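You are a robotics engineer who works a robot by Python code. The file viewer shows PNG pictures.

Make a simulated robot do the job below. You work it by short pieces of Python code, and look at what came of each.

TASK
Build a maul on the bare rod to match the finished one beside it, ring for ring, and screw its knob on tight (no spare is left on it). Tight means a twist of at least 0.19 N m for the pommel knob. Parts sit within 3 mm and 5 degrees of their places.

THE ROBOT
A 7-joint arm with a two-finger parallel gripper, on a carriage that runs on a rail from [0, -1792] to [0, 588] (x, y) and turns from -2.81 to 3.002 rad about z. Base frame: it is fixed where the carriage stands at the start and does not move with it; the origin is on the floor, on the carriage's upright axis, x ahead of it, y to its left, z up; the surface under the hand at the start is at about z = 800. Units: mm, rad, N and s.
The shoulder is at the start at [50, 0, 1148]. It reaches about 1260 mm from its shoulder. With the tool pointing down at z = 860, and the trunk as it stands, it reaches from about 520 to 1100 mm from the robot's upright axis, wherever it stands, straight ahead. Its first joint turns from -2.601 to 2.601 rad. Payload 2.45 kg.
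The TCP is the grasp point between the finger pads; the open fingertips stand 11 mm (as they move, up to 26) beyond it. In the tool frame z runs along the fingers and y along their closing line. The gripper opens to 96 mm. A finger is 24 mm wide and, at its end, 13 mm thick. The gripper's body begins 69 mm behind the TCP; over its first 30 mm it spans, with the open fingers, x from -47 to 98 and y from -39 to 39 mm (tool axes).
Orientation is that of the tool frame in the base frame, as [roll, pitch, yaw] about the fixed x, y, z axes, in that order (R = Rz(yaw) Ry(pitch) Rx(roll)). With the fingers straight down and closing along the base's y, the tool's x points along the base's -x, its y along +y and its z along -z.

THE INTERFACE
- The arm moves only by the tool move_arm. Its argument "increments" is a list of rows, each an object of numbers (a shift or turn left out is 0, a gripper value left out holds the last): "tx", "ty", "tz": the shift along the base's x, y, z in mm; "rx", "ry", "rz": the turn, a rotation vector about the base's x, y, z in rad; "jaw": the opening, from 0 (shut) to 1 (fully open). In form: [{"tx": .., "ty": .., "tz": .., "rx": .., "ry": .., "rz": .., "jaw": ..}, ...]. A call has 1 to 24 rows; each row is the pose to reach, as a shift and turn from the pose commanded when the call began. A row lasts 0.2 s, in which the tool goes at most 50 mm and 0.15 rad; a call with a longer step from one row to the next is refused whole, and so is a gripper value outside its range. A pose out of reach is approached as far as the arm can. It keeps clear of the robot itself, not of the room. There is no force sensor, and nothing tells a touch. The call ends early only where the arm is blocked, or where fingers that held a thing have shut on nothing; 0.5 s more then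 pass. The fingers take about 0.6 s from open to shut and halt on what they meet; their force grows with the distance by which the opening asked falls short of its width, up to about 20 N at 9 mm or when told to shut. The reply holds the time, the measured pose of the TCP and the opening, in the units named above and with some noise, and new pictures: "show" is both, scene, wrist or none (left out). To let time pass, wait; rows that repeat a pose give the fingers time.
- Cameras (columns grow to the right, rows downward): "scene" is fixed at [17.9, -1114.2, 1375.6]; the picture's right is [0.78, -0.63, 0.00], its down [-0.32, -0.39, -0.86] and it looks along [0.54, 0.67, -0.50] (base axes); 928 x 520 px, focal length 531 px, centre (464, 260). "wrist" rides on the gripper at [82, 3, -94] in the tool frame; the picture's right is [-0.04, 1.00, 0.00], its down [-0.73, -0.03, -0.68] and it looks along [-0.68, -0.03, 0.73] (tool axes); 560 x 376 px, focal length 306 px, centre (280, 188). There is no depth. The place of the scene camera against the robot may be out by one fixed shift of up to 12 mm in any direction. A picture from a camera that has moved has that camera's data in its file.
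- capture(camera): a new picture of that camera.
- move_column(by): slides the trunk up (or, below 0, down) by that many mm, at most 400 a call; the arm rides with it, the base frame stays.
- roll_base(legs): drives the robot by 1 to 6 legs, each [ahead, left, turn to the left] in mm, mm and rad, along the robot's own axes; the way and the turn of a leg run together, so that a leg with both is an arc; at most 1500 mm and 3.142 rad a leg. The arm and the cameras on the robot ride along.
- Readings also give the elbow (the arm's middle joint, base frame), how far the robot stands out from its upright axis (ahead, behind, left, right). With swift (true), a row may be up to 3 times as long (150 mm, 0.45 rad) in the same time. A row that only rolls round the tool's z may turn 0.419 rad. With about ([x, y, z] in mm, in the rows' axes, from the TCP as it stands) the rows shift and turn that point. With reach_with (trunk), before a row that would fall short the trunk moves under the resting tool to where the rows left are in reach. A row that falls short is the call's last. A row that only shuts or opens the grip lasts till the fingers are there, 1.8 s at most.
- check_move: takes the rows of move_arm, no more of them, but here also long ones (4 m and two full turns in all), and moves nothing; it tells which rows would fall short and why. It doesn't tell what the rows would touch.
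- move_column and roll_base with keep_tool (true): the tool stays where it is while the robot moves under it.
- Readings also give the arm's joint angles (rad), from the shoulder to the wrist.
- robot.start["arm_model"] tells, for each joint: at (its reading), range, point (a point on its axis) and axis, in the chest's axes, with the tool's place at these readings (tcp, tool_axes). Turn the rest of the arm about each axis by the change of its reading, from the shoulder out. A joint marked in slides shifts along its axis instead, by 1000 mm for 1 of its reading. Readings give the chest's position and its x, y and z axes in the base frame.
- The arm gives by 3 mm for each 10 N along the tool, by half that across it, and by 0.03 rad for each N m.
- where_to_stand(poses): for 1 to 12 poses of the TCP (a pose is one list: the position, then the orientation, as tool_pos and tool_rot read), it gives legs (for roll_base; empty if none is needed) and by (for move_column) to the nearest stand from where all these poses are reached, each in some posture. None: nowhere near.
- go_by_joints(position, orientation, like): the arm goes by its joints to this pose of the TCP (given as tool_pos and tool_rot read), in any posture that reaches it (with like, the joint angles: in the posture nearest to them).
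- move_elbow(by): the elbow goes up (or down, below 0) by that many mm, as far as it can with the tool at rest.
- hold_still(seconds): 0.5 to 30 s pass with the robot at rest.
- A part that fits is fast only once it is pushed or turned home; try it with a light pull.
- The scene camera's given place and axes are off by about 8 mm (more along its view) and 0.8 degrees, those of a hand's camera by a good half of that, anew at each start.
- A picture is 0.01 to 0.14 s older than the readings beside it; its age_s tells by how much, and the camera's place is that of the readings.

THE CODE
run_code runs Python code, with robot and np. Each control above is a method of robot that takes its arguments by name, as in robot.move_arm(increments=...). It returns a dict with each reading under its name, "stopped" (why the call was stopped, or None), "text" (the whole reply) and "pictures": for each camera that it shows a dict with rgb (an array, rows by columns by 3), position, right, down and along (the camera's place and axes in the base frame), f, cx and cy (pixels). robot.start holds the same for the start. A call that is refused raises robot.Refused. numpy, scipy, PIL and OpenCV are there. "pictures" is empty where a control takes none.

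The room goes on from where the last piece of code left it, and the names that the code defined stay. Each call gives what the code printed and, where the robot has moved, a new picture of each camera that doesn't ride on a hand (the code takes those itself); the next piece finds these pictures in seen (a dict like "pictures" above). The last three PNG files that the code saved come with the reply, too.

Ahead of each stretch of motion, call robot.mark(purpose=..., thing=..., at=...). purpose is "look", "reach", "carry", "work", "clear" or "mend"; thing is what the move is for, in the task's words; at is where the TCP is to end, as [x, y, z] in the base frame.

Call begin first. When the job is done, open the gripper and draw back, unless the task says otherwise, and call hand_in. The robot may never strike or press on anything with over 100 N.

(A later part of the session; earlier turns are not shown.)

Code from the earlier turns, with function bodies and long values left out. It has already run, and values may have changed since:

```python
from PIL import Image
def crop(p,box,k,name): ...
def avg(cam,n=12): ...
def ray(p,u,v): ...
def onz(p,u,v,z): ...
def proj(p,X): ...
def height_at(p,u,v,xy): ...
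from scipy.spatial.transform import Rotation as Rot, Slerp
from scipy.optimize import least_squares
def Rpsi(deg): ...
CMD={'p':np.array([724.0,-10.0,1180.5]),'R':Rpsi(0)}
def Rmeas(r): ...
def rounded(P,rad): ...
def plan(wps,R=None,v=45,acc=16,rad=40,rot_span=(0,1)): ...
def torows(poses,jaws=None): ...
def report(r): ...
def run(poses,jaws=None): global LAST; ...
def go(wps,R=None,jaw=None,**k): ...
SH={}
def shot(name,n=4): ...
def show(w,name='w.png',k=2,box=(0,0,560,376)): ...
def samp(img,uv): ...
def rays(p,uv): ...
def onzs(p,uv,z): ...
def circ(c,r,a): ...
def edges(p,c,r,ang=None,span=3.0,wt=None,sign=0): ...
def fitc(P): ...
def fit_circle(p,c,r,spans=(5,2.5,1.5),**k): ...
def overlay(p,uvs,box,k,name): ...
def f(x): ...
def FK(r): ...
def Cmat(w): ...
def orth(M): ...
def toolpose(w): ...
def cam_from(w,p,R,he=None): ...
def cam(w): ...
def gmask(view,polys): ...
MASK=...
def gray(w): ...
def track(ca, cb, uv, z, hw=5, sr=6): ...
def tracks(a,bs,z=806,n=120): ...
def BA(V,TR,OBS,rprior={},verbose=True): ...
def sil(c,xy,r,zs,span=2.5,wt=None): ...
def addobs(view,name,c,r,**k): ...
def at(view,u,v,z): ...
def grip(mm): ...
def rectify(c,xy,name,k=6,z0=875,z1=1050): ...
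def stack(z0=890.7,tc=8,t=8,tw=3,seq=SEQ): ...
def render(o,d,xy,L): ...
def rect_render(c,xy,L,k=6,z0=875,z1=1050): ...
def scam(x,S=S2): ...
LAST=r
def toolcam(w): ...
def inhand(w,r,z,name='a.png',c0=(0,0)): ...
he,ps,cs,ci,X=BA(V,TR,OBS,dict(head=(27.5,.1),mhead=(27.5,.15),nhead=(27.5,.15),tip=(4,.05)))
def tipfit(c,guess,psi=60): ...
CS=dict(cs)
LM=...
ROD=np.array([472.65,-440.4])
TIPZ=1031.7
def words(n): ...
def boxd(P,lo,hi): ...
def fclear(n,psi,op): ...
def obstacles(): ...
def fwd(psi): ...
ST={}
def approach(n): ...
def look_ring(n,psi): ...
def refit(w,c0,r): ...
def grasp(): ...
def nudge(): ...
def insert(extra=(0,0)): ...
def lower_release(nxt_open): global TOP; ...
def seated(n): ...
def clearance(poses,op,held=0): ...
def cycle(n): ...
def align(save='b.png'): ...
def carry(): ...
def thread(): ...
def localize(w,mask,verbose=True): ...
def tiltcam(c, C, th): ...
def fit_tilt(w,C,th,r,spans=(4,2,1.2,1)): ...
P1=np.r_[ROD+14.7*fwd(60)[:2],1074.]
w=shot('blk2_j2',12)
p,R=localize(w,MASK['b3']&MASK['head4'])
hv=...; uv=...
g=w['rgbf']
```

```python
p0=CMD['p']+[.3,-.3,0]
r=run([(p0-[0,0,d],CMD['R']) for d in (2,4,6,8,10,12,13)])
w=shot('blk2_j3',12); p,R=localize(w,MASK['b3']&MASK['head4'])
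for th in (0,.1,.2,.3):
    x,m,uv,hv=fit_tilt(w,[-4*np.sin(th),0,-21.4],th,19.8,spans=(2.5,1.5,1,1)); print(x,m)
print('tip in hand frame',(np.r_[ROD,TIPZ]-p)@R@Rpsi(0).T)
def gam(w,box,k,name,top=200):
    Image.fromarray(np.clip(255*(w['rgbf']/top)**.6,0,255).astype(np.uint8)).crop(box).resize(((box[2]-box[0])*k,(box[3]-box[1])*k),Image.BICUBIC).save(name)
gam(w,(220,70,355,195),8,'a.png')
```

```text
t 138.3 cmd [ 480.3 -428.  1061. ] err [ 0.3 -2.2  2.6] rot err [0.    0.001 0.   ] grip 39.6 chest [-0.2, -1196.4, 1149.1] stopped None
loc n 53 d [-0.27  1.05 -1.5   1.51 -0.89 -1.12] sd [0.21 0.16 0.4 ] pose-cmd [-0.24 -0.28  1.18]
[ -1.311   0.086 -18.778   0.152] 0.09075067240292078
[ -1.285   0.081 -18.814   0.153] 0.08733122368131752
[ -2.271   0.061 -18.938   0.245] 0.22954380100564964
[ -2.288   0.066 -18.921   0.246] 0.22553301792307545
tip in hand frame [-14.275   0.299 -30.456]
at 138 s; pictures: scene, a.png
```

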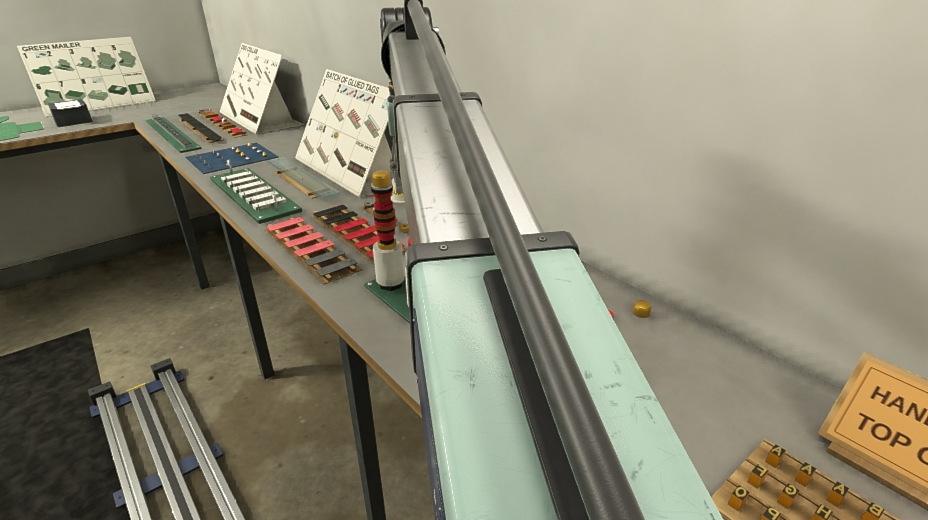

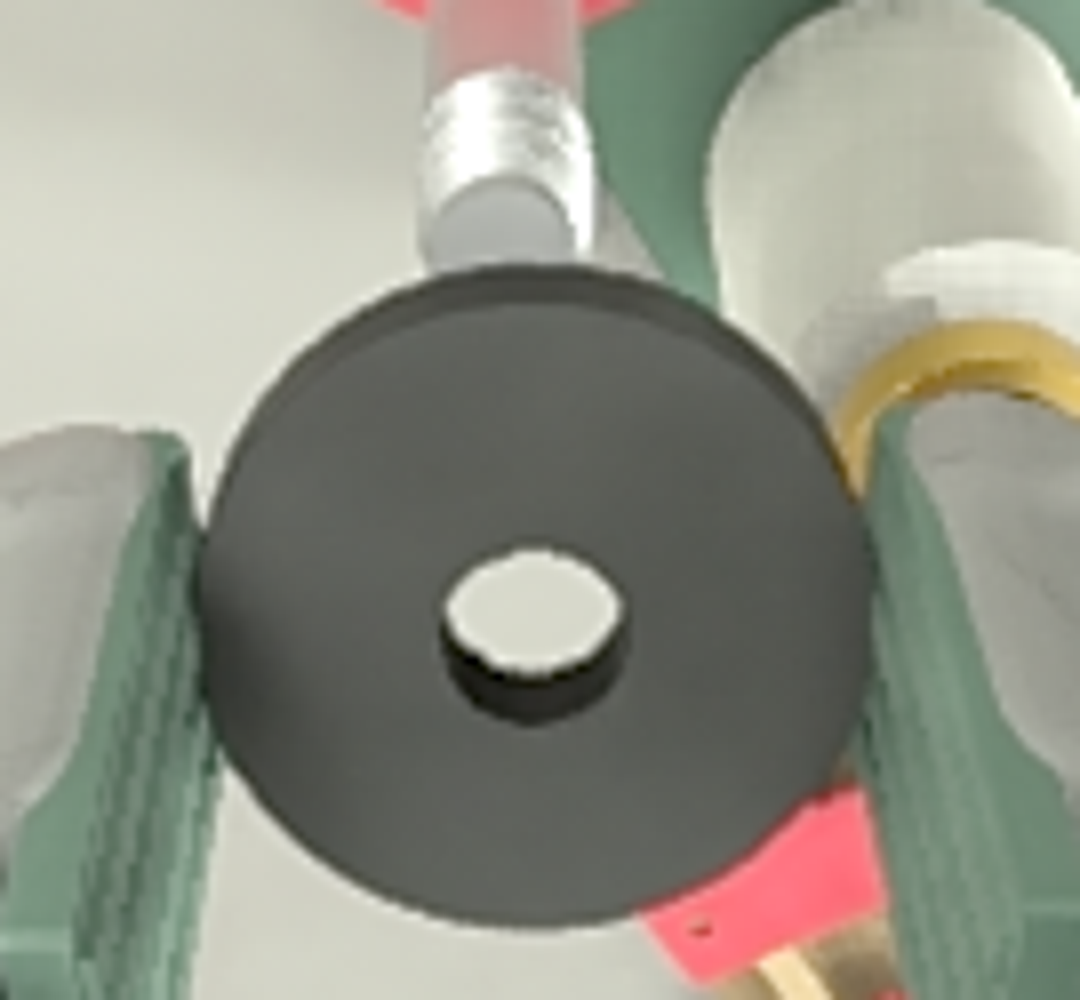

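```python
p0=CMD['p'].copy()
r=run([(p0-[0,0,d],CMD['R']) for d in (1.7,3.3)])
w=shot('blk2_j4',12); p,R=localize(w,MASK['b3']&MASK['head4'])
for th in (-.05,0,.05):
    x,m,uv,hv=fit_tilt(w,[-.9-4*np.sin(th),0,-18],th,19.8,spans=(2,1.5,1,1)); print(x,m)
print('tip in hand frame',(np.r_[ROD,TIPZ]-p)@R@Rpsi(0).T)
gam(w,(220,70,355,195),6,'a.png')
```

```text
t 139.2 cmd [ 480.3 -428.  1057.7] err [0.8 1.1 1.8] rot err [0.    0.001 0.   ] grip 39.6 chest [-0.2, -1196.4, 1149.1] stopped None
loc n 53 d [ 0.17  0.3  -1.18  0.97 -0.4  -1.13] sd [0.17 0.16 0.34] pose-cmd [-0.31  0.77  0.98]
[  0.791   0.098 -19.918  -0.005] 0.06991758757917665
[  0.787   0.099 -19.911  -0.005] 0.07253578860284438
[  0.757   0.091 -19.866  -0.006] 0.0630496048956708
tip in hand frame [-15.143  -0.259 -26.957]
at 139 s; pictures: scene, a.png
```

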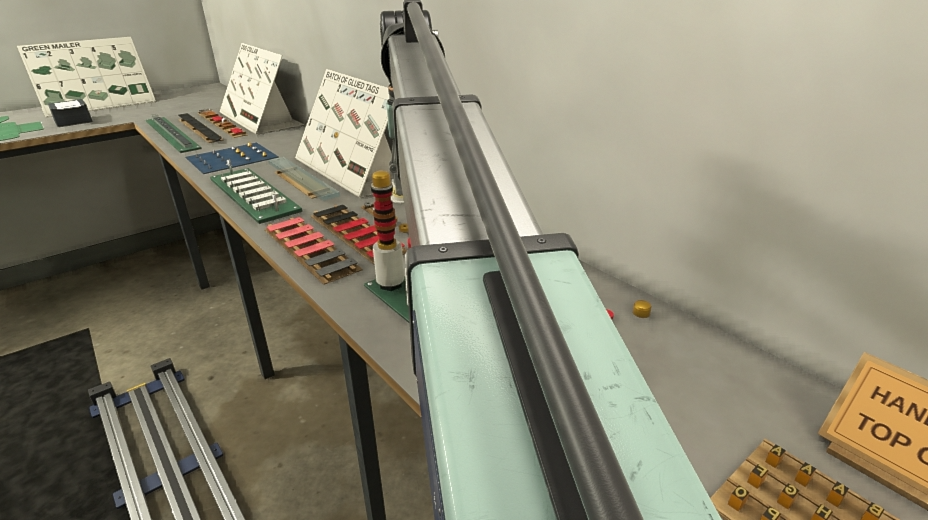

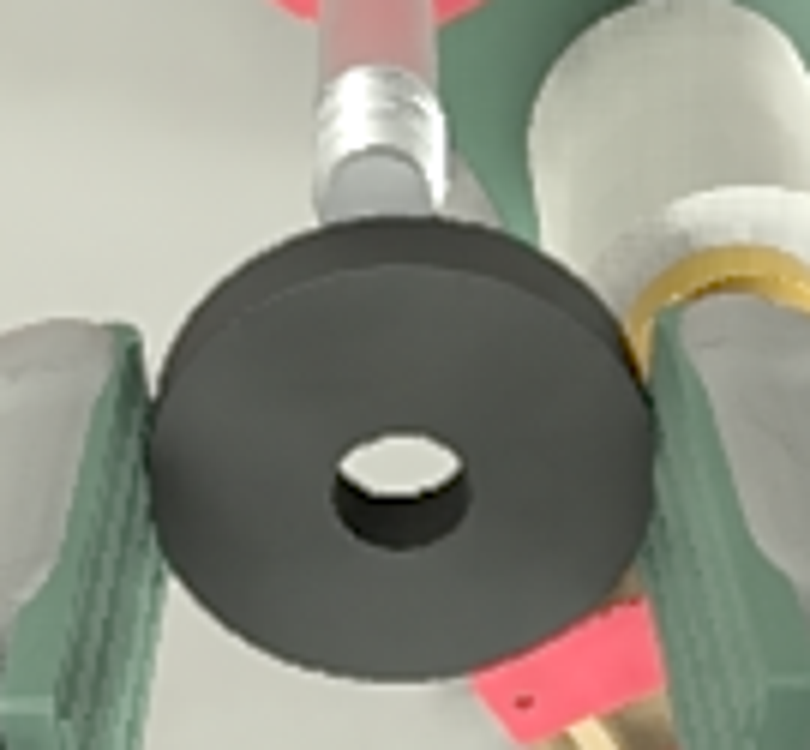

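```python
r=run([(CMD['p']+[0,0,d],CMD['R']) for d in (3,8)])
w=shot('blk2_j5',12)
def tipsearch(w,mask,rng=range(-9,4)):
    p,R=localize(w,mask,False); c=cam_from(w,p,R); out=[]
    for d in rng:
        g,uv,m=tipfit(c,np.r_[ROD,TIPZ]+d*fwd(60)); q=(g-np.r_[ROD,TIPZ]); out.append((round(m,3),round(q@fwd(60),2),round(q@fwd(150),2)))
    return sorted(set(out))[:4],c
for k in ['blk2_j2','blk2_j3','blk2_j4','blk2_j5']:
    o,c=tipsearch(SH[k],MASK['b3']&MASK['head4']); print(k,np.array(o).tolist())
    a=fit_circle(c,[*ROD,949],19.8,ang=np.radians(np.arange(100,381,4)),spans=(4,2,1)); print('  top ring',a['c'][:2]-ROD,a['r'])
overlay(w,[proj(c,circ([*ROD,TIPZ],4,np.linspace(0,6.28,30)))],(220,0,355,195),5,'a.png')
```

```text
t 140.0 cmd [ 480.3 -428.  1065.7] err [-0.3 -0.5  1.1] rot err [ 0.002 -0.001  0.   ] grip 39.6 chest [-0.1, -1196.2, 1149.0] stopped None
blk2_j2 [[0.035, -7.26, 0.5], [0.039, -7.25, 0.44], [0.054, -7.43, 0.74], [0.099, 4.51, 0.76]]
  top ring [-0.196  0.003] 19.945804957260354
blk2_j3 [[0.084, -4.75, -1.24], [0.099, -4.71, -1.33], [0.136, -7.49, -1.64], [0.209, -8.74, -0.22]]
  top ring [-1.063 -2.724] 19.973064919860377
blk2_j4 [[0.146, 3.82, 0.13], [0.154, -4.4, -0.7], [0.169, -4.4, -0.78], [0.17, -4.41, -0.49]]
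  top ring [-1.2   -2.458] 20.019608101323307
blk2_j5 [[0.169, -6.85, 0.74], [0.2, -6.86, 0.76], [0.215, -2.95, -0.97], [0.224, -2.99, -0.8]]
  top ring [-0.22   0.066] 19.971240986331793
at 140 s; pictures: scene, a.png
```

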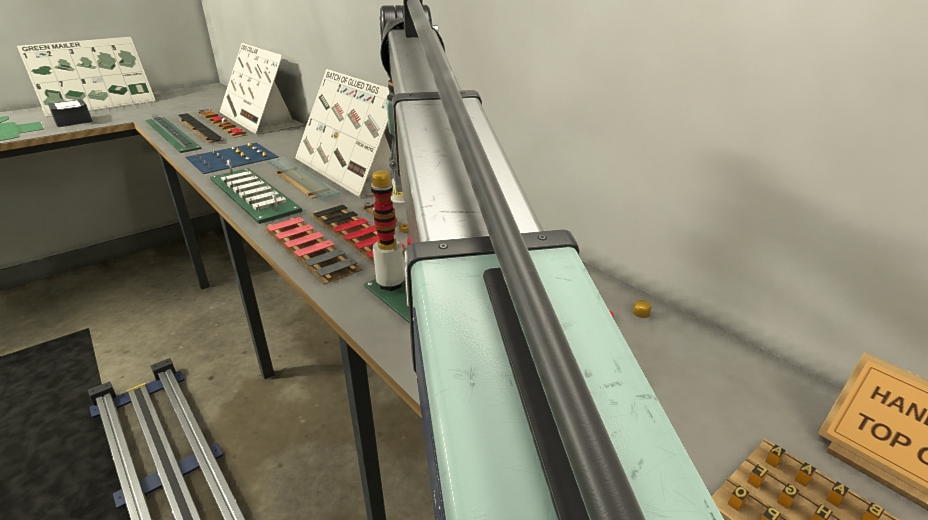

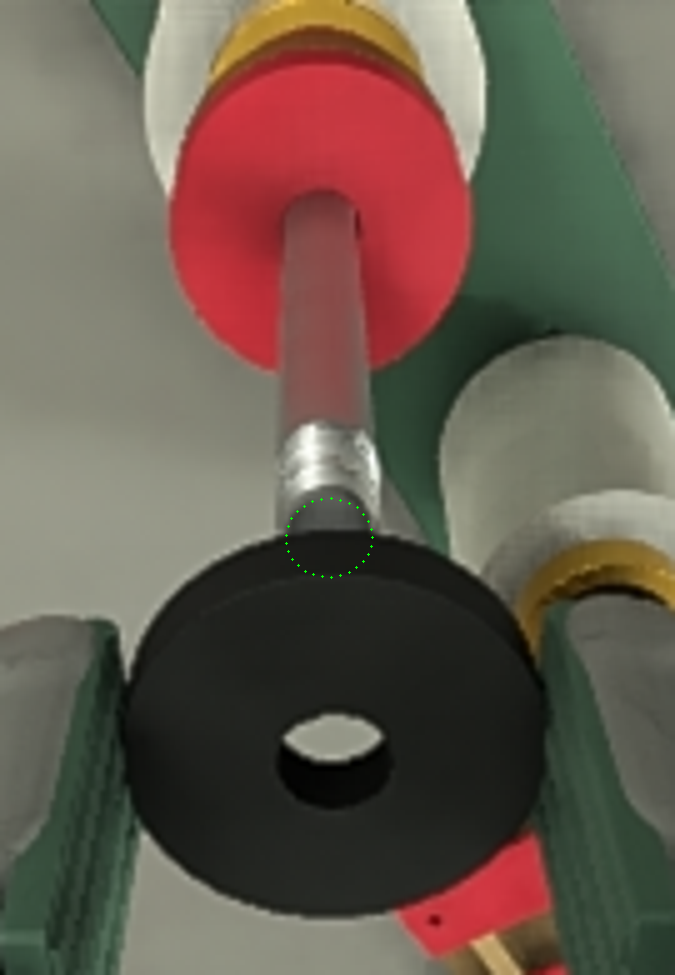

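```python
x,m,uv,hv=fit_tilt(w,[.7,0,-19.8],0,19.8,spans=(1.5,1,1)); print(x,m)
X,a,h=refit(w,[.5,0,-19.5],19.8); ST['Xg']=a['c']; ST['zh']=-19.5
off=Rpsi(60)@Rpsi(0).T@ST['Xg']; end=np.r_[ROD-off[:2]-.2*fwd(60)[:2],TIPZ+3.5+8-off[2]]
robot.mark(purpose='mend',thing='large black ring',at=[472,-441,1047])
run(plan([end+[0,0,.8]],v=10,acc=6)+[(end,Rpsi(60))]); e=align()
def finish(e):
    for i in range(2):
        if np.linalg.norm(e[:2]-.2*fwd(60)[:2])>1.6: ST['e'][:2]=.7*(e[:2]-.2*fwd(60)[:2]); e=nudge()
    assert np.linalg.norm(e[:2])<=1.8 and -8<e[2]<0
    return insert(-.3*e[:2]-.15*fwd(60)[:2])
def thread():
    ST['p']=(ST['p']+CMD['p'])/2-[0,0,2.9]
    grasp(); return finish(carry())
print(finish(e))
```

```text
[  1.039   0.048 -20.156  -0.018] 0.05464288321130284
in hand: rim [  0.47    0.023 -19.5  ] 19.51 0.08 hole [  0.585   0.061 -19.5  ] 5.35 scaled [  1.705   0.026 -21.185]
t 141.2 cmd [ 472.3 -441.  1062.7] err [ 0.3 -0.1  0.3] rot err [ 0.002 -0.001  0.   ] grip 39.6 chest [-0.1, -1196.2, 1149.1] stopped None
in hand: rim [  0.484   0.028 -19.5  ] 19.51 0.067 hole [  0.651   0.049 -19.5  ] 5.3 scaled [  1.744   0.031 -21.22 ]
loc n 54 d [-0.17 -0.25 -1.01  0.6  -0.13 -1.09] sd [0.17 0.16 0.32] pose-cmd [-0.05 -0.37 -0.29]
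to go [ 0.119  0.476 -3.21 ]
t 142.8 cmd [ 472.3 -440.8 1047.5] err [ 0.3 -0.5  0.6] rot err [ 0.002 -0.001  0.   ] grip 39.6 chest [-0.1, -1196.2, 1149.1] stopped None
loc n 49 d [-0.35  0.41 -0.32  1.36 -0.2  -0.01] sd [0.17 0.17 0.31] pose-cmd [-1.1  -0.51  0.51]
rel [ 1.172  0.412 11.203]
in hand: rim [  0.499   0.034 -19.5  ] 19.53 0.092 hole [  1.086  -0.632 -19.5  ] 5.25 scaled [  0.422   0.033 -19.394]
tip [ 472.284 -440.994 1031.7  ] 4.08 0.051
True
at 143 s; pictures: scene, b.png, c.png
```

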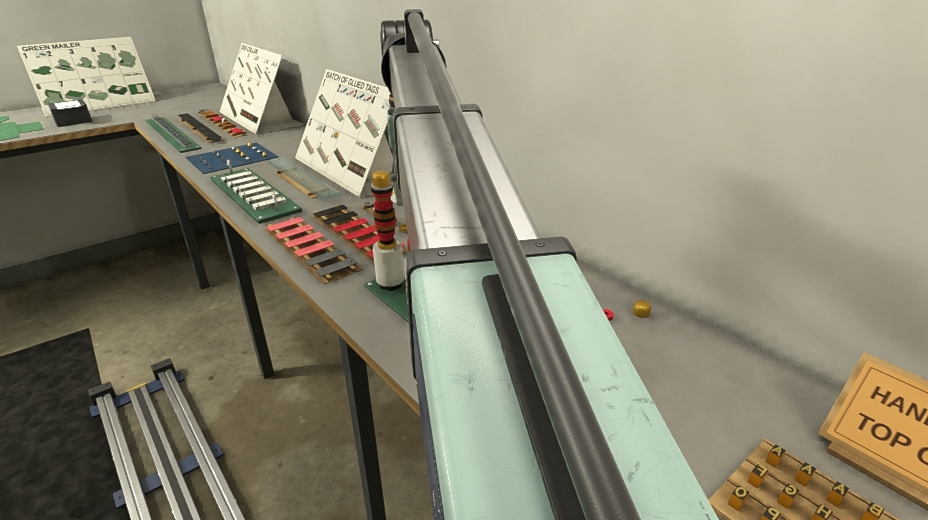

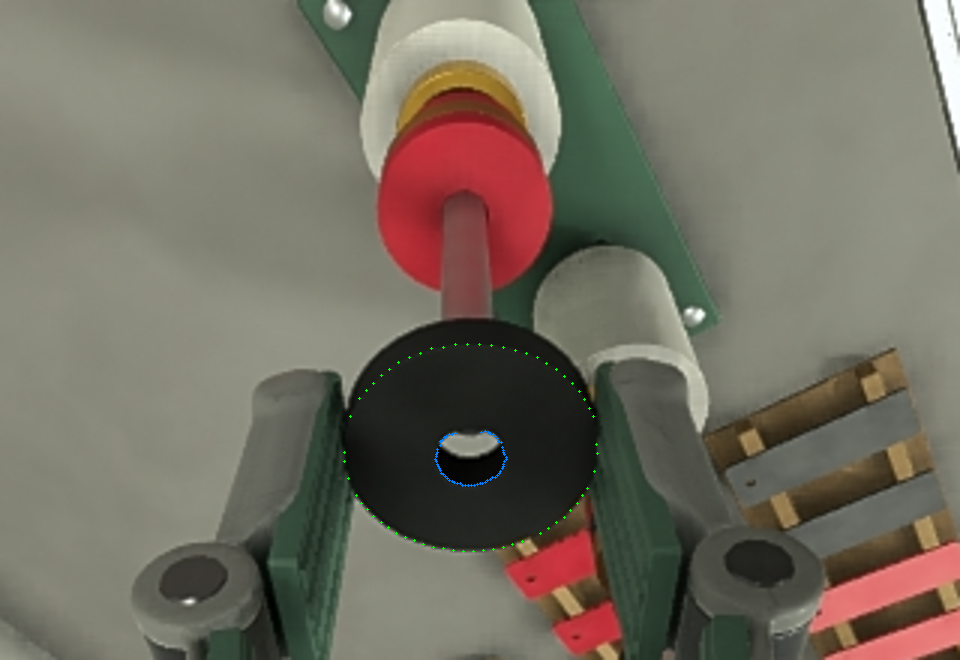

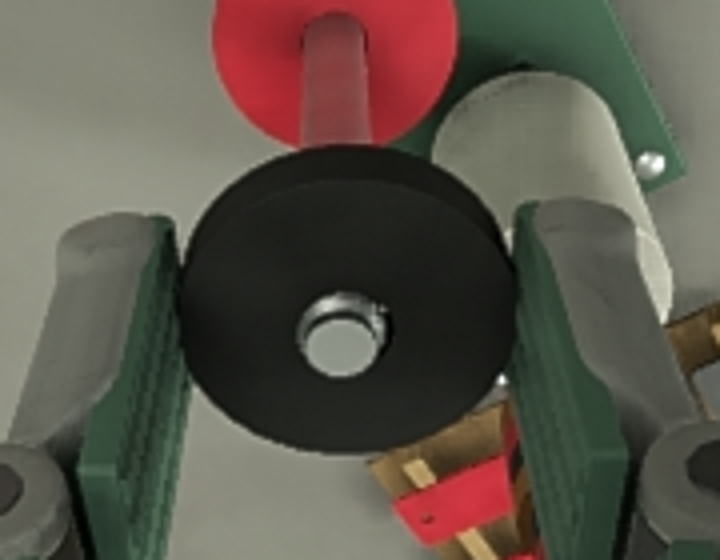

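```python
ST['Xh']=np.array([.9,0.03,-20.8])
robot.mark(purpose='carry',thing='large black ring',at=[472,-441,980])
cycle('tan3')
```

```text
t 144.3 cmd [ 472.2 -441.4  980.3] err [-0.1  1.4  0.1] rot err [ 0.002 -0.001  0.   ] grip 39.6 chest [-0.1, -1196.3, 1149.1] stopped None
t 145.0 cmd [ 472.2 -441.4  980.3] err [-0.1  1.4  0.1] rot err [ 0.002 -0.001  0.   ] grip 55.7 chest [-0.1, -1196.2, 1149.1] stopped None
loc n 23 d [ 0.27  0.67 -0.35 -0.18 -0.43 -0.3 ] sd [0.15 0.2  0.27] pose-cmd [-0.84  1.19  0.1 ]
seat [ 472.792 -440.124  957.   ] 39.63 0.09
seated True
tan3 psi 60 clear [  7.9   7.9  15.2  93.  108.3  99. ] rows 9
t 147.4 cmd [ 392.3 -574.3  850. ] err [ 0.5  0.7 -1.5] rot err [ 0.002 -0.001  0.   ] grip 55.7 chest [-0.1, -1196.2, 1149.1] stopped None
rim [ 392.951 -574.124  804.7  ] 39.69 0.056 hole [ 392.957 -574.108  804.7  ] 10.69 vs scene [ 1.16  -0.852] pose-cmd [-0.717  0.892 -0.738]
found True
t 149.1 cmd [ 393.3 -574.6  827.4] err [0.8 0.3 1.1] rot err [ 0.002 -0.001  0.   ] grip 39.7 chest [-0.1, -1196.2, 1149.1] stopped None
in hand: rim [  0.184  -0.007 -23.258] 19.87 0.062 hole [  0.262   0.043 -23.258] 5.34 scaled [ -0.124  -0.007 -22.822]
clear [ 16.1  48.   81.6  96.1 149.4   4.8] rows 12
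t 151.9 cmd [ 472.5 -440.7 1067. ] err [ 0.5 -0.7  1. ] rot err [ 0.002 -0.001  0.   ] grip 39.7 chest [-0.1, -1196.2, 1149.1] stopped None
in hand: rim [ -0.012   0.062 -23.04 ] 19.85 0.121 hole [  0.049   0.044 -23.04 ] 5.38 scaled [ -0.211   0.061 -22.759]
loc n 56 d [-0.37  0.53 -0.77  1.   -0.22 -0.16] sd [0.17 0.16 0.33] pose-cmd [-0.26 -0.13  0.48]
to go [ 0.492  0.36  -4.779]
t 153.5 cmd [ 472.7 -440.6 1050.3] err [-0.7  0.2  1.5] rot err [ 0.002 -0.001  0.   ] grip 39.7 chest [-0.1, -1196.2, 1149.1] stopped None
loc n 49 d [ 0.19 -0.39 -1.12  0.45 -0.37 -1.33] sd [0.17 0.17 0.33] pose-cmd [-0.06  0.55 -0.17]
rel [ 0.018 -0.426 12.647]
in hand: rim [ -0.051  -0.011 -23.04 ] 19.83 0.093 hole [ -0.049  -0.018 -23.04 ] 5.31 scaled [  0.028  -0.011 -23.152]
tip [ 472.379 -440.858 1031.7  ] 4.04 0.049
threaded True
at 154 s; pictures: scene, m.png
```

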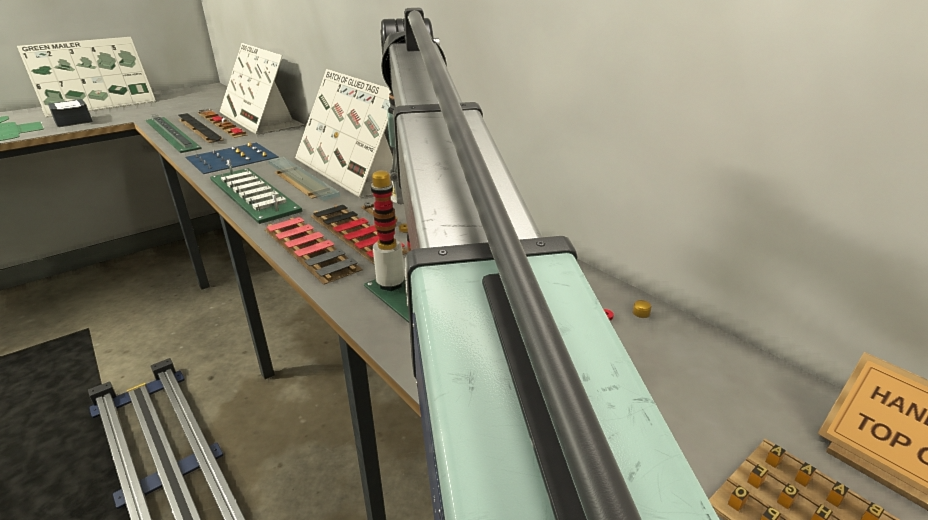

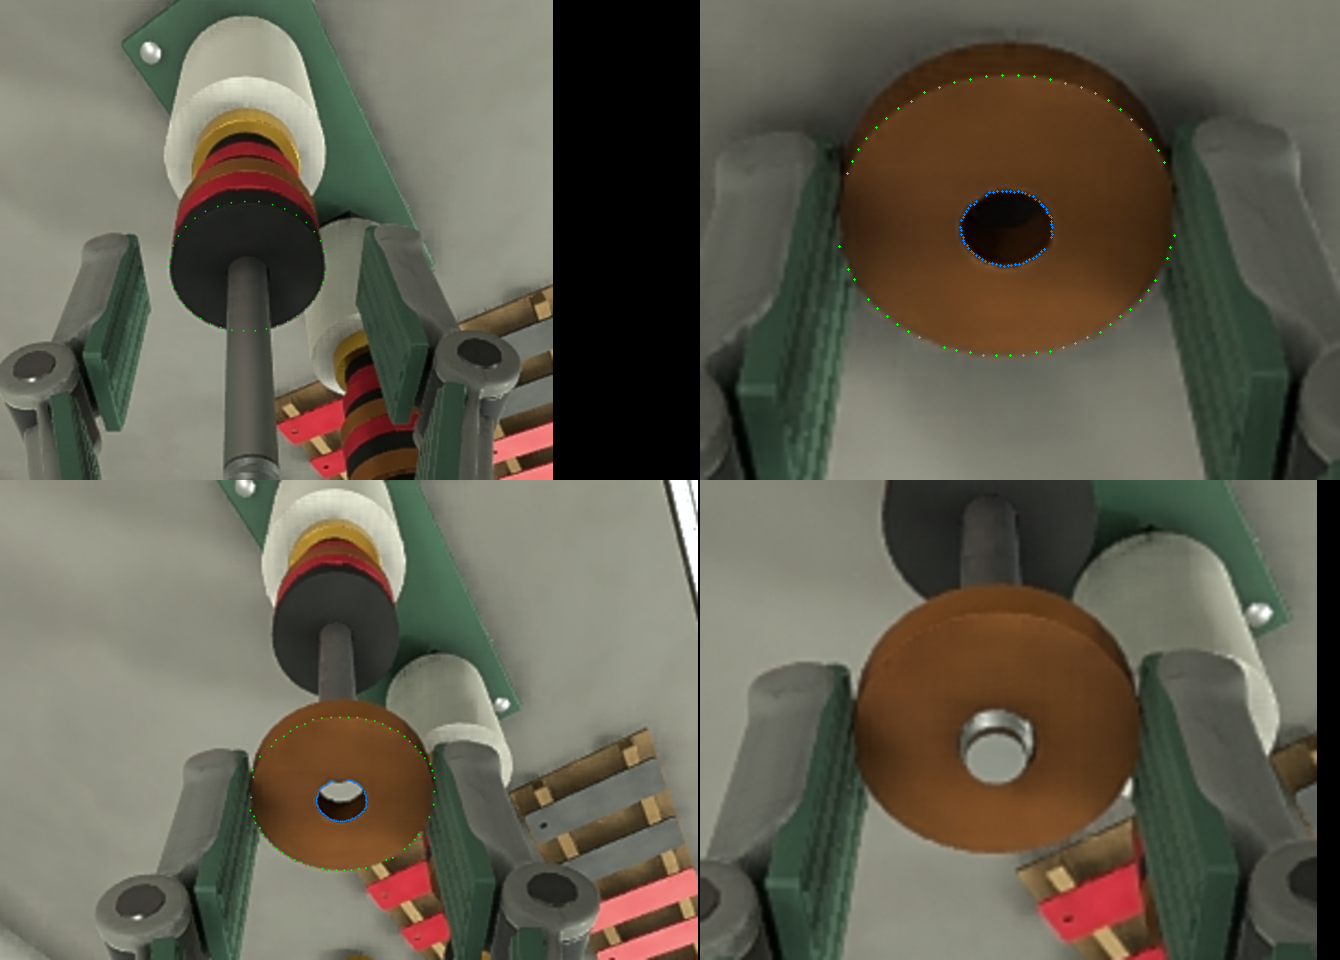

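```python
cycle('blk5')
```

```text
t 155.0 cmd [ 472.7 -440.6  990.5] err [ 0.4  0.9 -0.6] rot err [ 0.002 -0.001  0.   ] grip 39.7 chest [-0.1, -1196.2, 1149.1] stopped None
t 155.8 cmd [ 472.7 -440.6  990.5] err [-1.4  1.  -0.6] rot err [ 0.002 -0.001  0.   ] grip 49.2 chest [-0.1, -1196.2, 1149.1] stopped None
loc n 27 d [ 0.38  0.28 -0.45 -0.12 -0.49 -0.2 ] sd [0.15 0.19 0.28] pose-cmd [-0.45  1.04 -0.63]
seat [ 472.58  -439.888  965.   ] 39.85 0.089
seated True
blk5 psi 60 clear [  4.8   7.8  25.5 102.2 117.1  99. ] rows 13
t 159.0 cmd [ 370.4 -829.1  850. ] err [0.5 0.9 0.2] rot err [ 0.001 -0.002  0.001] grip 49.2 chest [-0.1, -1196.2, 1149.1] stopped None
rim [ 371.774 -829.482  804.7  ] 33.71 0.065 hole [ 371.788 -829.408  804.7  ] 10.7 vs scene [ 1.863 -1.343] pose-cmd [ 0.478  0.883 -0.646]
found True
t 160.7 cmd [ 371.5 -829.9  827.3] err [-1.1  0.2 -0.3] rot err [ 0.001 -0.001 -0.002] grip 34.0 chest [-0.1, -1196.2, 1149.1] stopped None
in hand: rim [  1.516   0.017 -22.403] 16.79 0.065 hole [  1.628   0.056 -22.403] 5.32 scaled [  1.58    0.017 -22.491]
clear [ 13.1  47.4  95.4 174.1 183.9   4.2] rows 15
t 164.2 cmd [ 471.7 -442.1 1066.4] err [ 0.8  1.1 -0. ] rot err [ 0.001 -0.001 -0.002] grip 34.0 chest [-0.1, -1196.2, 1149.1] stopped None
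in hand: rim [  1.516   0.017 -22.447] 16.81 0.096 hole [  1.676   0.024 -22.447] 5.3 scaled [  1.452   0.017 -22.358]
loc n 57 d [-0.6  -0.58 -0.84  0.69 -0.07 -0.15] sd [0.17 0.16 0.32] pose-cmd [ 0.08 -0.11 -0.84]
to go [ 0.095  0.378 -3.463]
t 165.5 cmd [ 471.7 -441.9 1051. ] err [-0.7  1.1  0.2] rot err [-0.    -0.    -0.002] grip 34.0 chest [-0.1, -1196.2, 1149.1] stopped None
loc n 48 d [ 0.31 -0.28  0.1   1.43 -0.2  -0.26] sd [0.17 0.16 0.3 ] pose-cmd [-0.69  0.23  0.5 ]
rel [ 0.858 -0.056 10.665]
in hand: rim [  1.488   0.002 -22.447] 16.8 0.093 hole [  1.491  -0.394 -22.447] 5.09 scaled [  1.577   0.002 -22.571]
tip [ 472.327 -440.641 1031.7  ] 4.09 0.051
threaded True
at 165 s; pictures: scene, m.png
```

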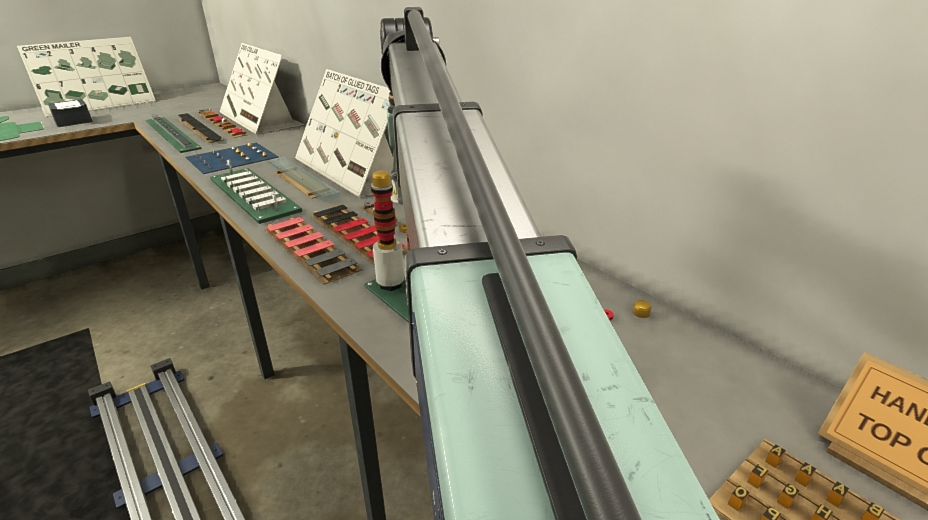

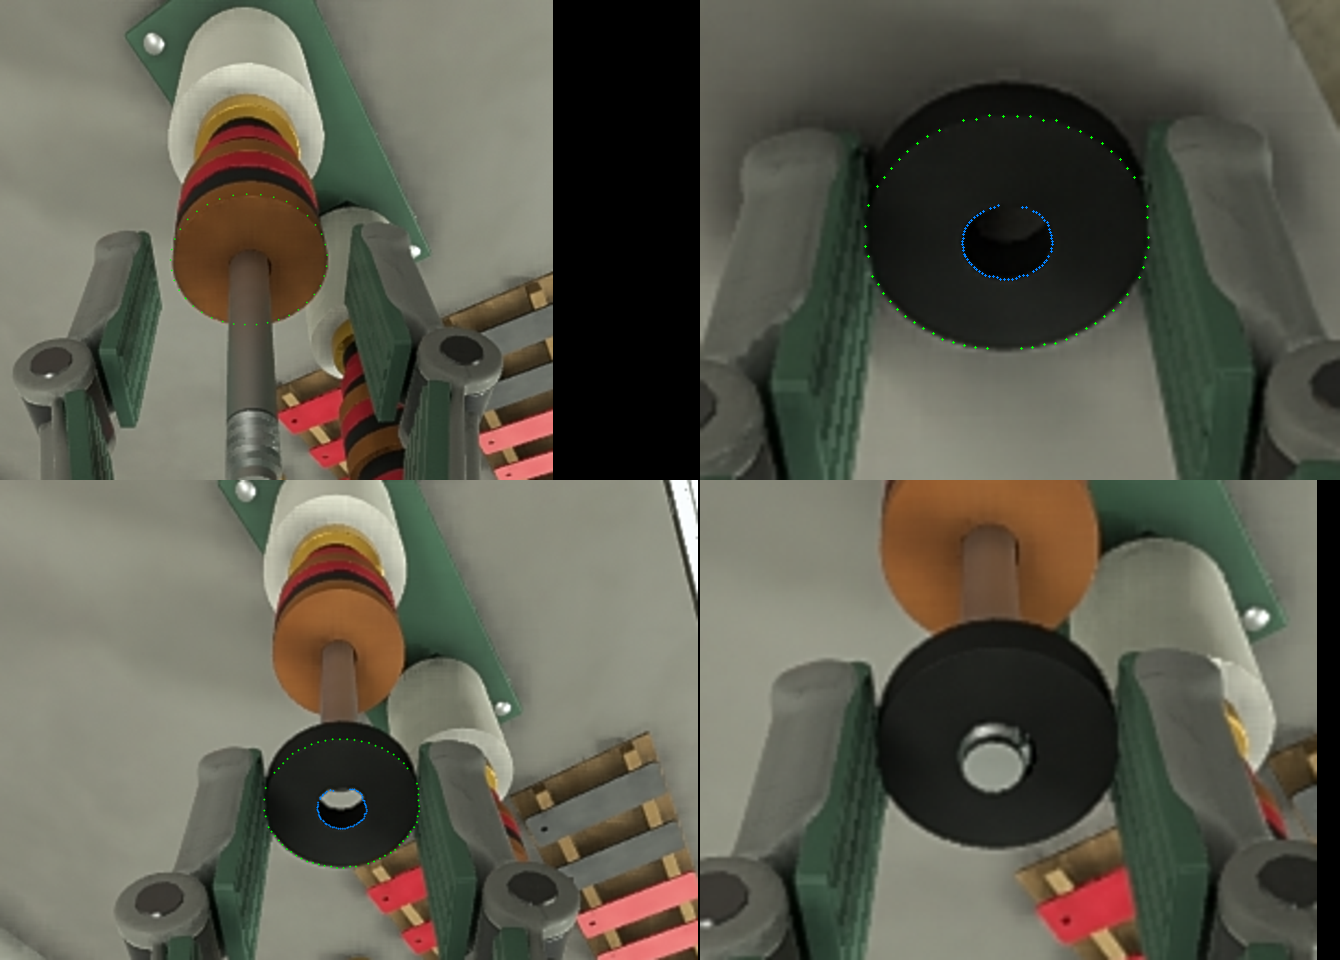

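```python
cycle('red2')
```

```text
t 166.9 cmd [ 471.9 -441.9  997.9] err [ 0.2  0.  -1. ] rot err [-0.    -0.    -0.002] grip 34.0 chest [-0.1, -1196.2, 1149.1] stopped None
t 167.7 cmd [ 471.9 -441.9  997.9] err [ 0.2  0.1 -1.2] rot err [ 0.001 -0.001 -0.002] grip 50.2 chest [-0.1, -1196.2, 1149.1] stopped None
loc n 28 d [ 0.06  0.1  -0.69 -0.59 -0.29  0.27] sd [0.15 0.19 0.31] pose-cmd [ 0.52  0.53 -1.  ]
seat [ 473.22  -439.885  973.   ] 33.7 0.062
seated True
red2 psi 60 clear [  6.4   7.9  32.9  72.7 122.1  99. ] rows 9
t 170.0 cmd [ 547.4 -575.1  850. ] err [-0.8 -2.  -0.5] rot err [ 0.001 -0.001 -0.002] grip 50.2 chest [-0.1, -1196.2, 1149.1] stopped None
rim [ 548.331 -574.321  804.7  ] 33.93 0.056 hole [ 548.363 -574.257  804.7  ] 10.64 vs scene [ 1.475 -0.197] pose-cmd [-0.653 -1.941  0.416]
found True
t 171.9 cmd [ 548.7 -573.4  826.8] err [0.7 0.6 1.6] rot err [ 0.001 -0.001 -0.002] grip 34.2 chest [-0.1, -1196.2, 1149.1] stopped None
in hand: rim [ -0.838   0.033 -23.449] 16.9 0.091 hole [ -0.697   0.008 -23.449] 5.31 scaled [ -1.306   0.032 -22.78 ]
clear [ 13.3  48.1  70.8  66.2 117.6   4.9] rows 12
t 174.6 cmd [ 473.  -439.8 1067.1] err [-0.8  0.7 -0.1] rot err [ 0.001 -0.001 -0.002] grip 34.2 chest [-0.1, -1196.2, 1149.1] stopped None
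in hand: rim [ -1.189  -0.064 -23.114] 16.86 0.126 hole [ -1.039   0.011 -23.114] 5.36 scaled [ -1.464  -0.064 -22.72 ]
loc n 56 d [ 0.52 -0.29 -0.49  0.48 -0.34 -0.84] sd [0.18 0.15 0.3 ] pose-cmd [-0.87  1.    0.39]
to go [ 0.978 -0.592 -4.684]
t 176.0 cmd [ 473.6 -440.3 1050.4] err [ 1.1 -1.3  1.4] rot err [-0.    -0.    -0.002] grip 34.2 chest [-0.1, -1196.2, 1149.1] stopped None
loc n 49 d [-0.57  0.06 -1.5   0.96 -0.19 -0.35] sd [0.17 0.17 0.35] pose-cmd [ 0.68 -0.1   0.  ]
rel [-1.167  1.041 12.386]
in hand: rim [ -1.188  -0.058 -23.114] 16.87 0.124 hole [ -0.562   0.275 -23.114] 5.62 scaled [ -1.251  -0.058 -23.024]
tip [ 472.878 -441.348 1031.7  ] 4.06 0.054
threaded True
at 176 s; pictures: scene, m.png
```

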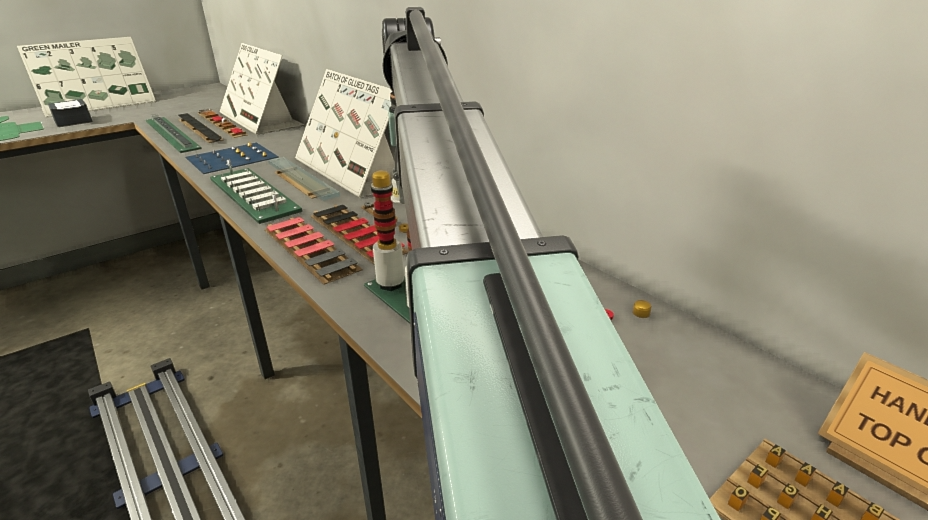

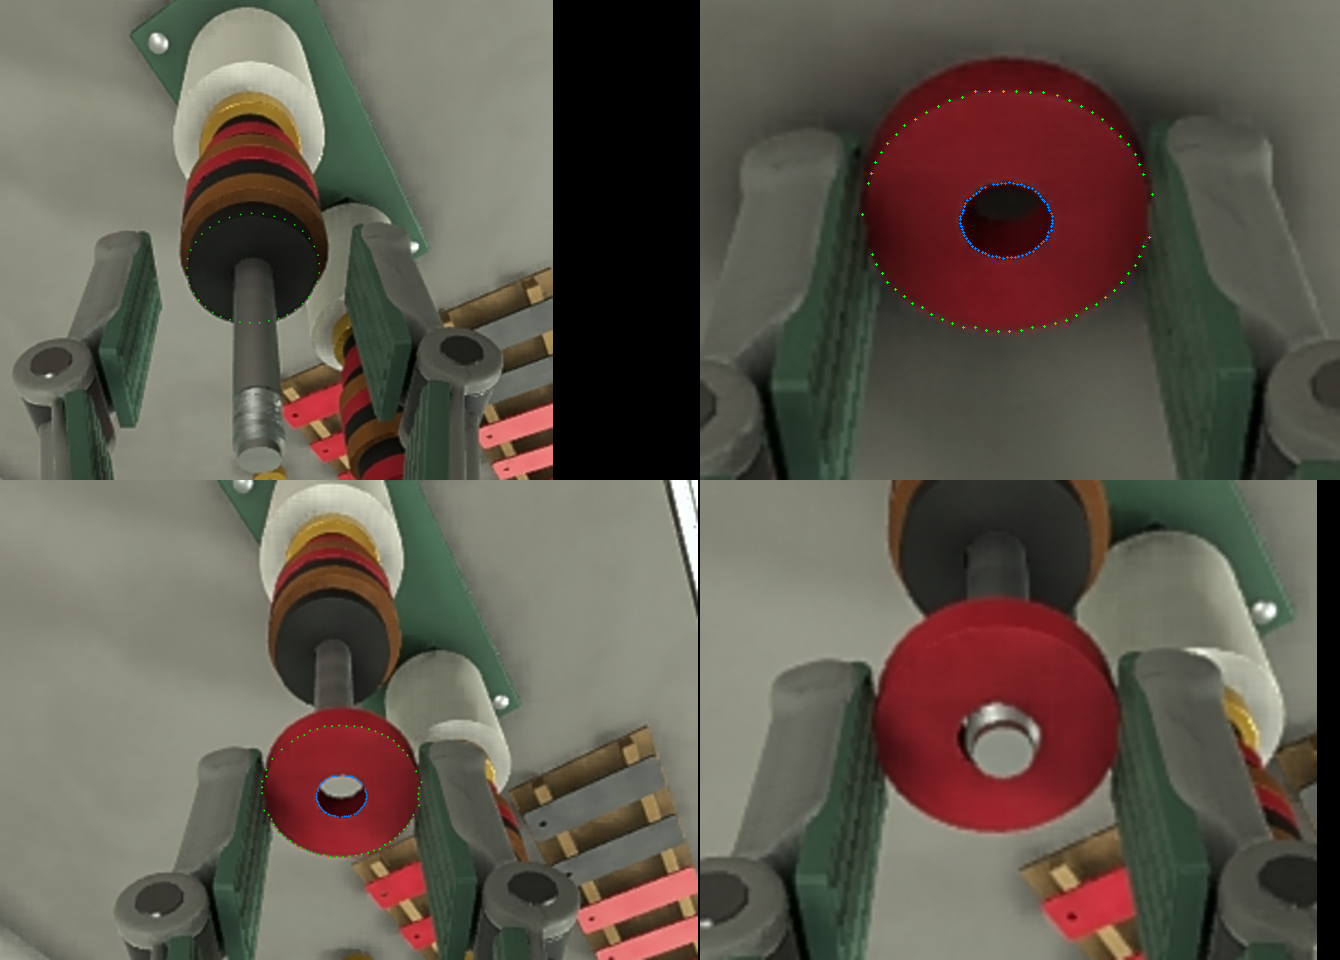

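```python
def finish(e):
    b=.35*fwd(60)[:2]
    for i in range(2):
        if np.linalg.norm(e[:2]-b)>1.7: ST['e'][:2]=.55*(e[:2]-b); e=nudge()
    assert np.linalg.norm(e[:2]-b)<=1.8 and -8<e[2]<0
    return insert(-b+.42*ST['err'][:2])
cycle('red3')
```

```text
t 177.4 cmd [ 473.2 -439.5 1006.6] err [ 1.1 -0.7 -0.4] rot err [ 0.001 -0.001 -0.002] grip 34.2 chest [-0.1, -1196.2, 1149.1] stopped None
t 178.1 cmd [ 473.2 -439.5 1006.6] err [ 1.1 -0.8 -0.4] rot err [ 0.001 -0.001 -0.002] grip 44.0 chest [-0.1, -1196.2, 1149.1] stopped None
loc n 28 d [-0.3   0.68 -0.13  0.26 -0.32  0.23] sd [0.16 0.19 0.28] pose-cmd [-0.05 -0.19 -0.64]
seat [ 472.961 -440.409  981.   ] 33.77 0.057
seated True
red3 psi 55 clear [  5.    8.   38.  108.  130.9  99. ] rows 13
t 181.3 cmd [ 720.9 -669.2  850. ] err [-3.1 -1.7 -1.4] rot err [ 0.001 -0.001  0.005] grip 44.0 chest [-0.1, -1196.2, 1149.1] stopped None
rim [ 721.592 -667.7    804.7  ] 27.83 0.055 hole [ 721.69  -667.529  804.7  ] 10.58 vs scene [1.183 0.501] pose-cmd [-2.817 -1.598 -0.893]
found True
t 183.0 cmd [ 723.  -666.9  827.4] err [-1.3 -0.1 -0.9] rot err [-0.001  0.     0.005] grip 28.1 chest [-0.1, -1196.2, 1149.1] stopped None
in hand: rim [  0.03   -0.031 -22.255] 13.94 0.091 hole [  0.265  -0.019 -22.255] 5.31 scaled [ -0.832  -0.032 -21.045]
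clear [ 10.   46.6  94.  163.4 182.8   3.4] rows 14
t 186.2 cmd [ 472.6 -440.3 1065.6] err [-2.   1.6  0.5] rot err [ 0.001 -0.001  0.006] grip 28.1 chest [-0.1, -1196.2, 1149.1] stopped None
in hand: rim [ -0.402  -0.024 -21.65 ] 13.86 0.092 hole [ -0.231  -0.002 -21.65 ] 5.3 scaled [ -0.766  -0.024 -21.139]
loc n 55 d [ 0.42 -0.79 -0.27  1.03 -0.2  -1.65] sd [0.17 0.16 0.3 ] pose-cmd [-1.73  0.75 -0.47]
to go [ 1.879 -0.515 -3.825]
t 186.7 cmd [ 473.6 -440.8 1064. ] err [-2.7  0.9  0.5] rot err [ 0.001 -0.001  0.006] grip 28.1 chest [-0.0, -1196.2, 1149.1] stopped None
in hand: rim [ -0.391  -0.017 -21.65 ] 13.85 0.093 hole [ -0.228  -0.009 -21.65 ] 5.3 scaled [ -0.671  -0.017 -21.257]
loc n 55 d [-0.4  -0.29 -0.46  0.92 -0.12 -0.63] sd [0.17 0.15 0.31] pose-cmd [-2.11  0.6   0.44]
to go [ 1.327  0.087 -3.117]
t 188.0 cmd [ 473.9 -440.8 1048.9] err [-0.4 -0.8 -0.4] rot err [ 0.001 -0.001  0.006] grip 28.1 chest [-0.1, -1196.2, 1149.1] stopped None
loc n 49 d [-0.13  0.4  -0.79  1.78 -0.62 -1.08] sd [0.18 0.18 0.36] pose-cmd [-0.7  -0.75 -0.96]
rel [-0.347  1.385 13.399]
in hand: rim [ -0.355   0.015 -21.65 ] 13.82 0.113 hole [  0.314   0.173 -21.65 ] 5.68 scaled [ -0.165   0.016 -21.916]
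tip [ 472.491 -441.483 1031.7  ] 4.05 0.05
threaded True
at 188 s; pictures: scene, m.png
```

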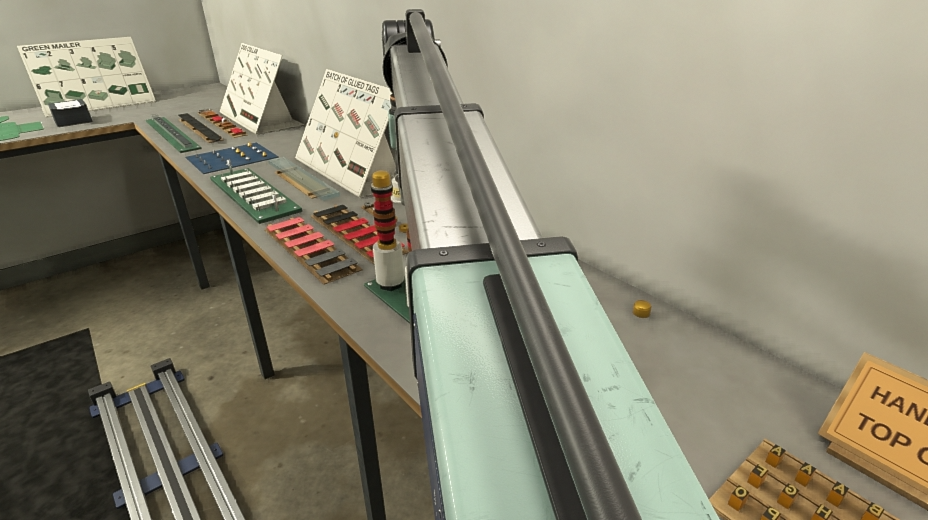

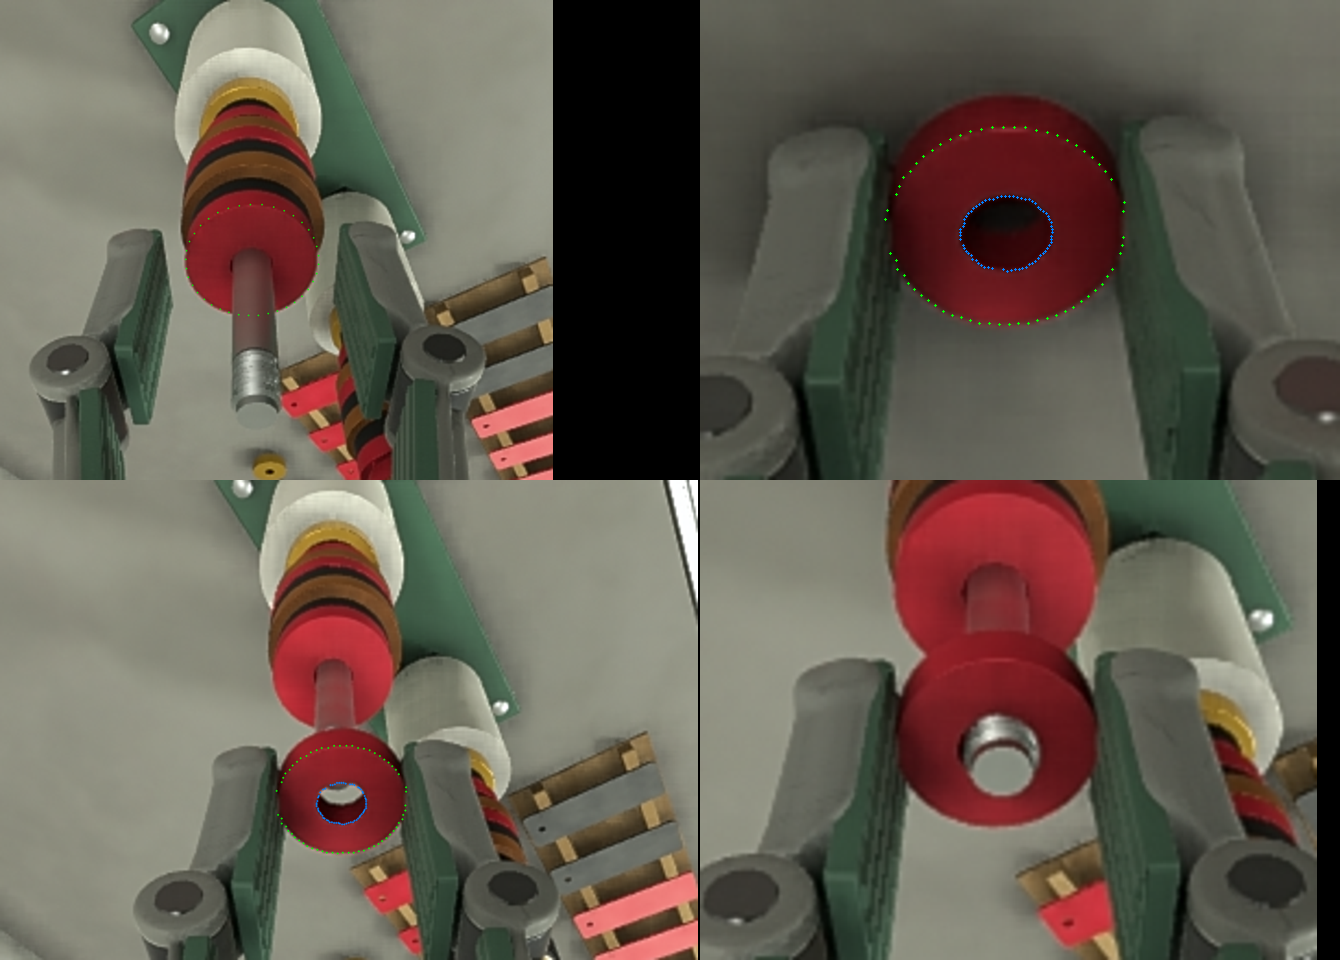

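```python
cycle('tan4')
```

```text
t 189.3 cmd [ 472.8 -440.3 1013.1] err [-0.5  0.7  0.9] rot err [ 0.001 -0.001  0.006] grip 28.1 chest [-0.1, -1196.2, 1149.1] stopped None
t 190.1 cmd [ 472.8 -440.3 1013.1] err [-0.4  0.7  0.9] rot err [ 0.001 -0.001  0.006] grip 43.9 chest [-0.1, -1196.2, 1149.1] stopped None
loc n 41 d [ 0.11 -0.14 -1.12  0.77 -0.82 -0.71] sd [0.18 0.19 0.34] pose-cmd [0.14 1.38 0.09]
seat [ 472.423 -440.835  989.   ] 27.8 0.054
seated True
tan4 psi 60 clear [  5.9   7.9  48.1 123.4 137.   99. ] rows 12
t 193.0 cmd [ 453.3 -772.   850. ] err [-0.4  0.6  0.8] rot err [ 0.001 -0.001  0.006] grip 43.9 chest [-0.1, -1196.2, 1149.1] stopped None
rim [ 453.736 -771.076  804.7  ] 27.73 0.058 hole [ 453.764 -770.999  804.7  ] 10.56 vs scene [ 0.901 -0.064] pose-cmd [-0.848  0.113  1.444]
found True
t 194.9 cmd [ 454.2 -771.1  826.3] err [-0.8  0.   1.4] rot err [ 0.001 -0.001  0.006] grip 28.2 chest [-0.1, -1196.2, 1149.1] stopped None
in hand: rim [  0.26   -0.016 -23.258] 13.95 0.097 hole [  0.434   0.033 -23.258] 5.33 scaled [ -0.664  -0.017 -21.953]
clear [ 10.5  47.6  95.  162.7 183.7   4.4] rows 14
t 198.3 cmd [ 472.6 -440.5 1066.6] err [0.3 0.  2. ] rot err [ 0.001 -0.001  0.006] grip 28.2 chest [-0.1, -1196.2, 1149.1] stopped None
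in hand: rim [ -0.253   0.001 -22.606] 13.85 0.113 hole [ -0.119   0.022 -22.606] 5.36 scaled [ -0.578   0.001 -22.146]
loc n 56 d [-0.34  0.38 -0.27  1.48 -0.01 -1.28] sd [0.17 0.15 0.31] pose-cmd [ 0.54 -0.15  1.76]
to go [-0.352  0.439 -6.058]
t 199.7 cmd [ 472.3 -440.4 1048.5] err [-0.9 -1.   1.1] rot err [-0.001  0.     0.006] grip 28.2 chest [-0.1, -1196.2, 1149.1] stopped None
loc n 49 d [ 0.31  0.75 -0.5   1.2  -0.88 -1.48] sd [0.21 0.18 0.34] pose-cmd [-0.62 -0.25  0.45]
rel [ 1.11   0.488 13.306]
in hand: rim [ -0.263   0.022 -22.606] 13.85 0.102 hole [  0.401  -0.197 -22.606] 5.59 scaled [ -0.242   0.022 -22.635]
tip [ 472.381 -440.801 1031.7  ] 4.03 0.052
threaded True
at 200 s; pictures: scene, m.png
```

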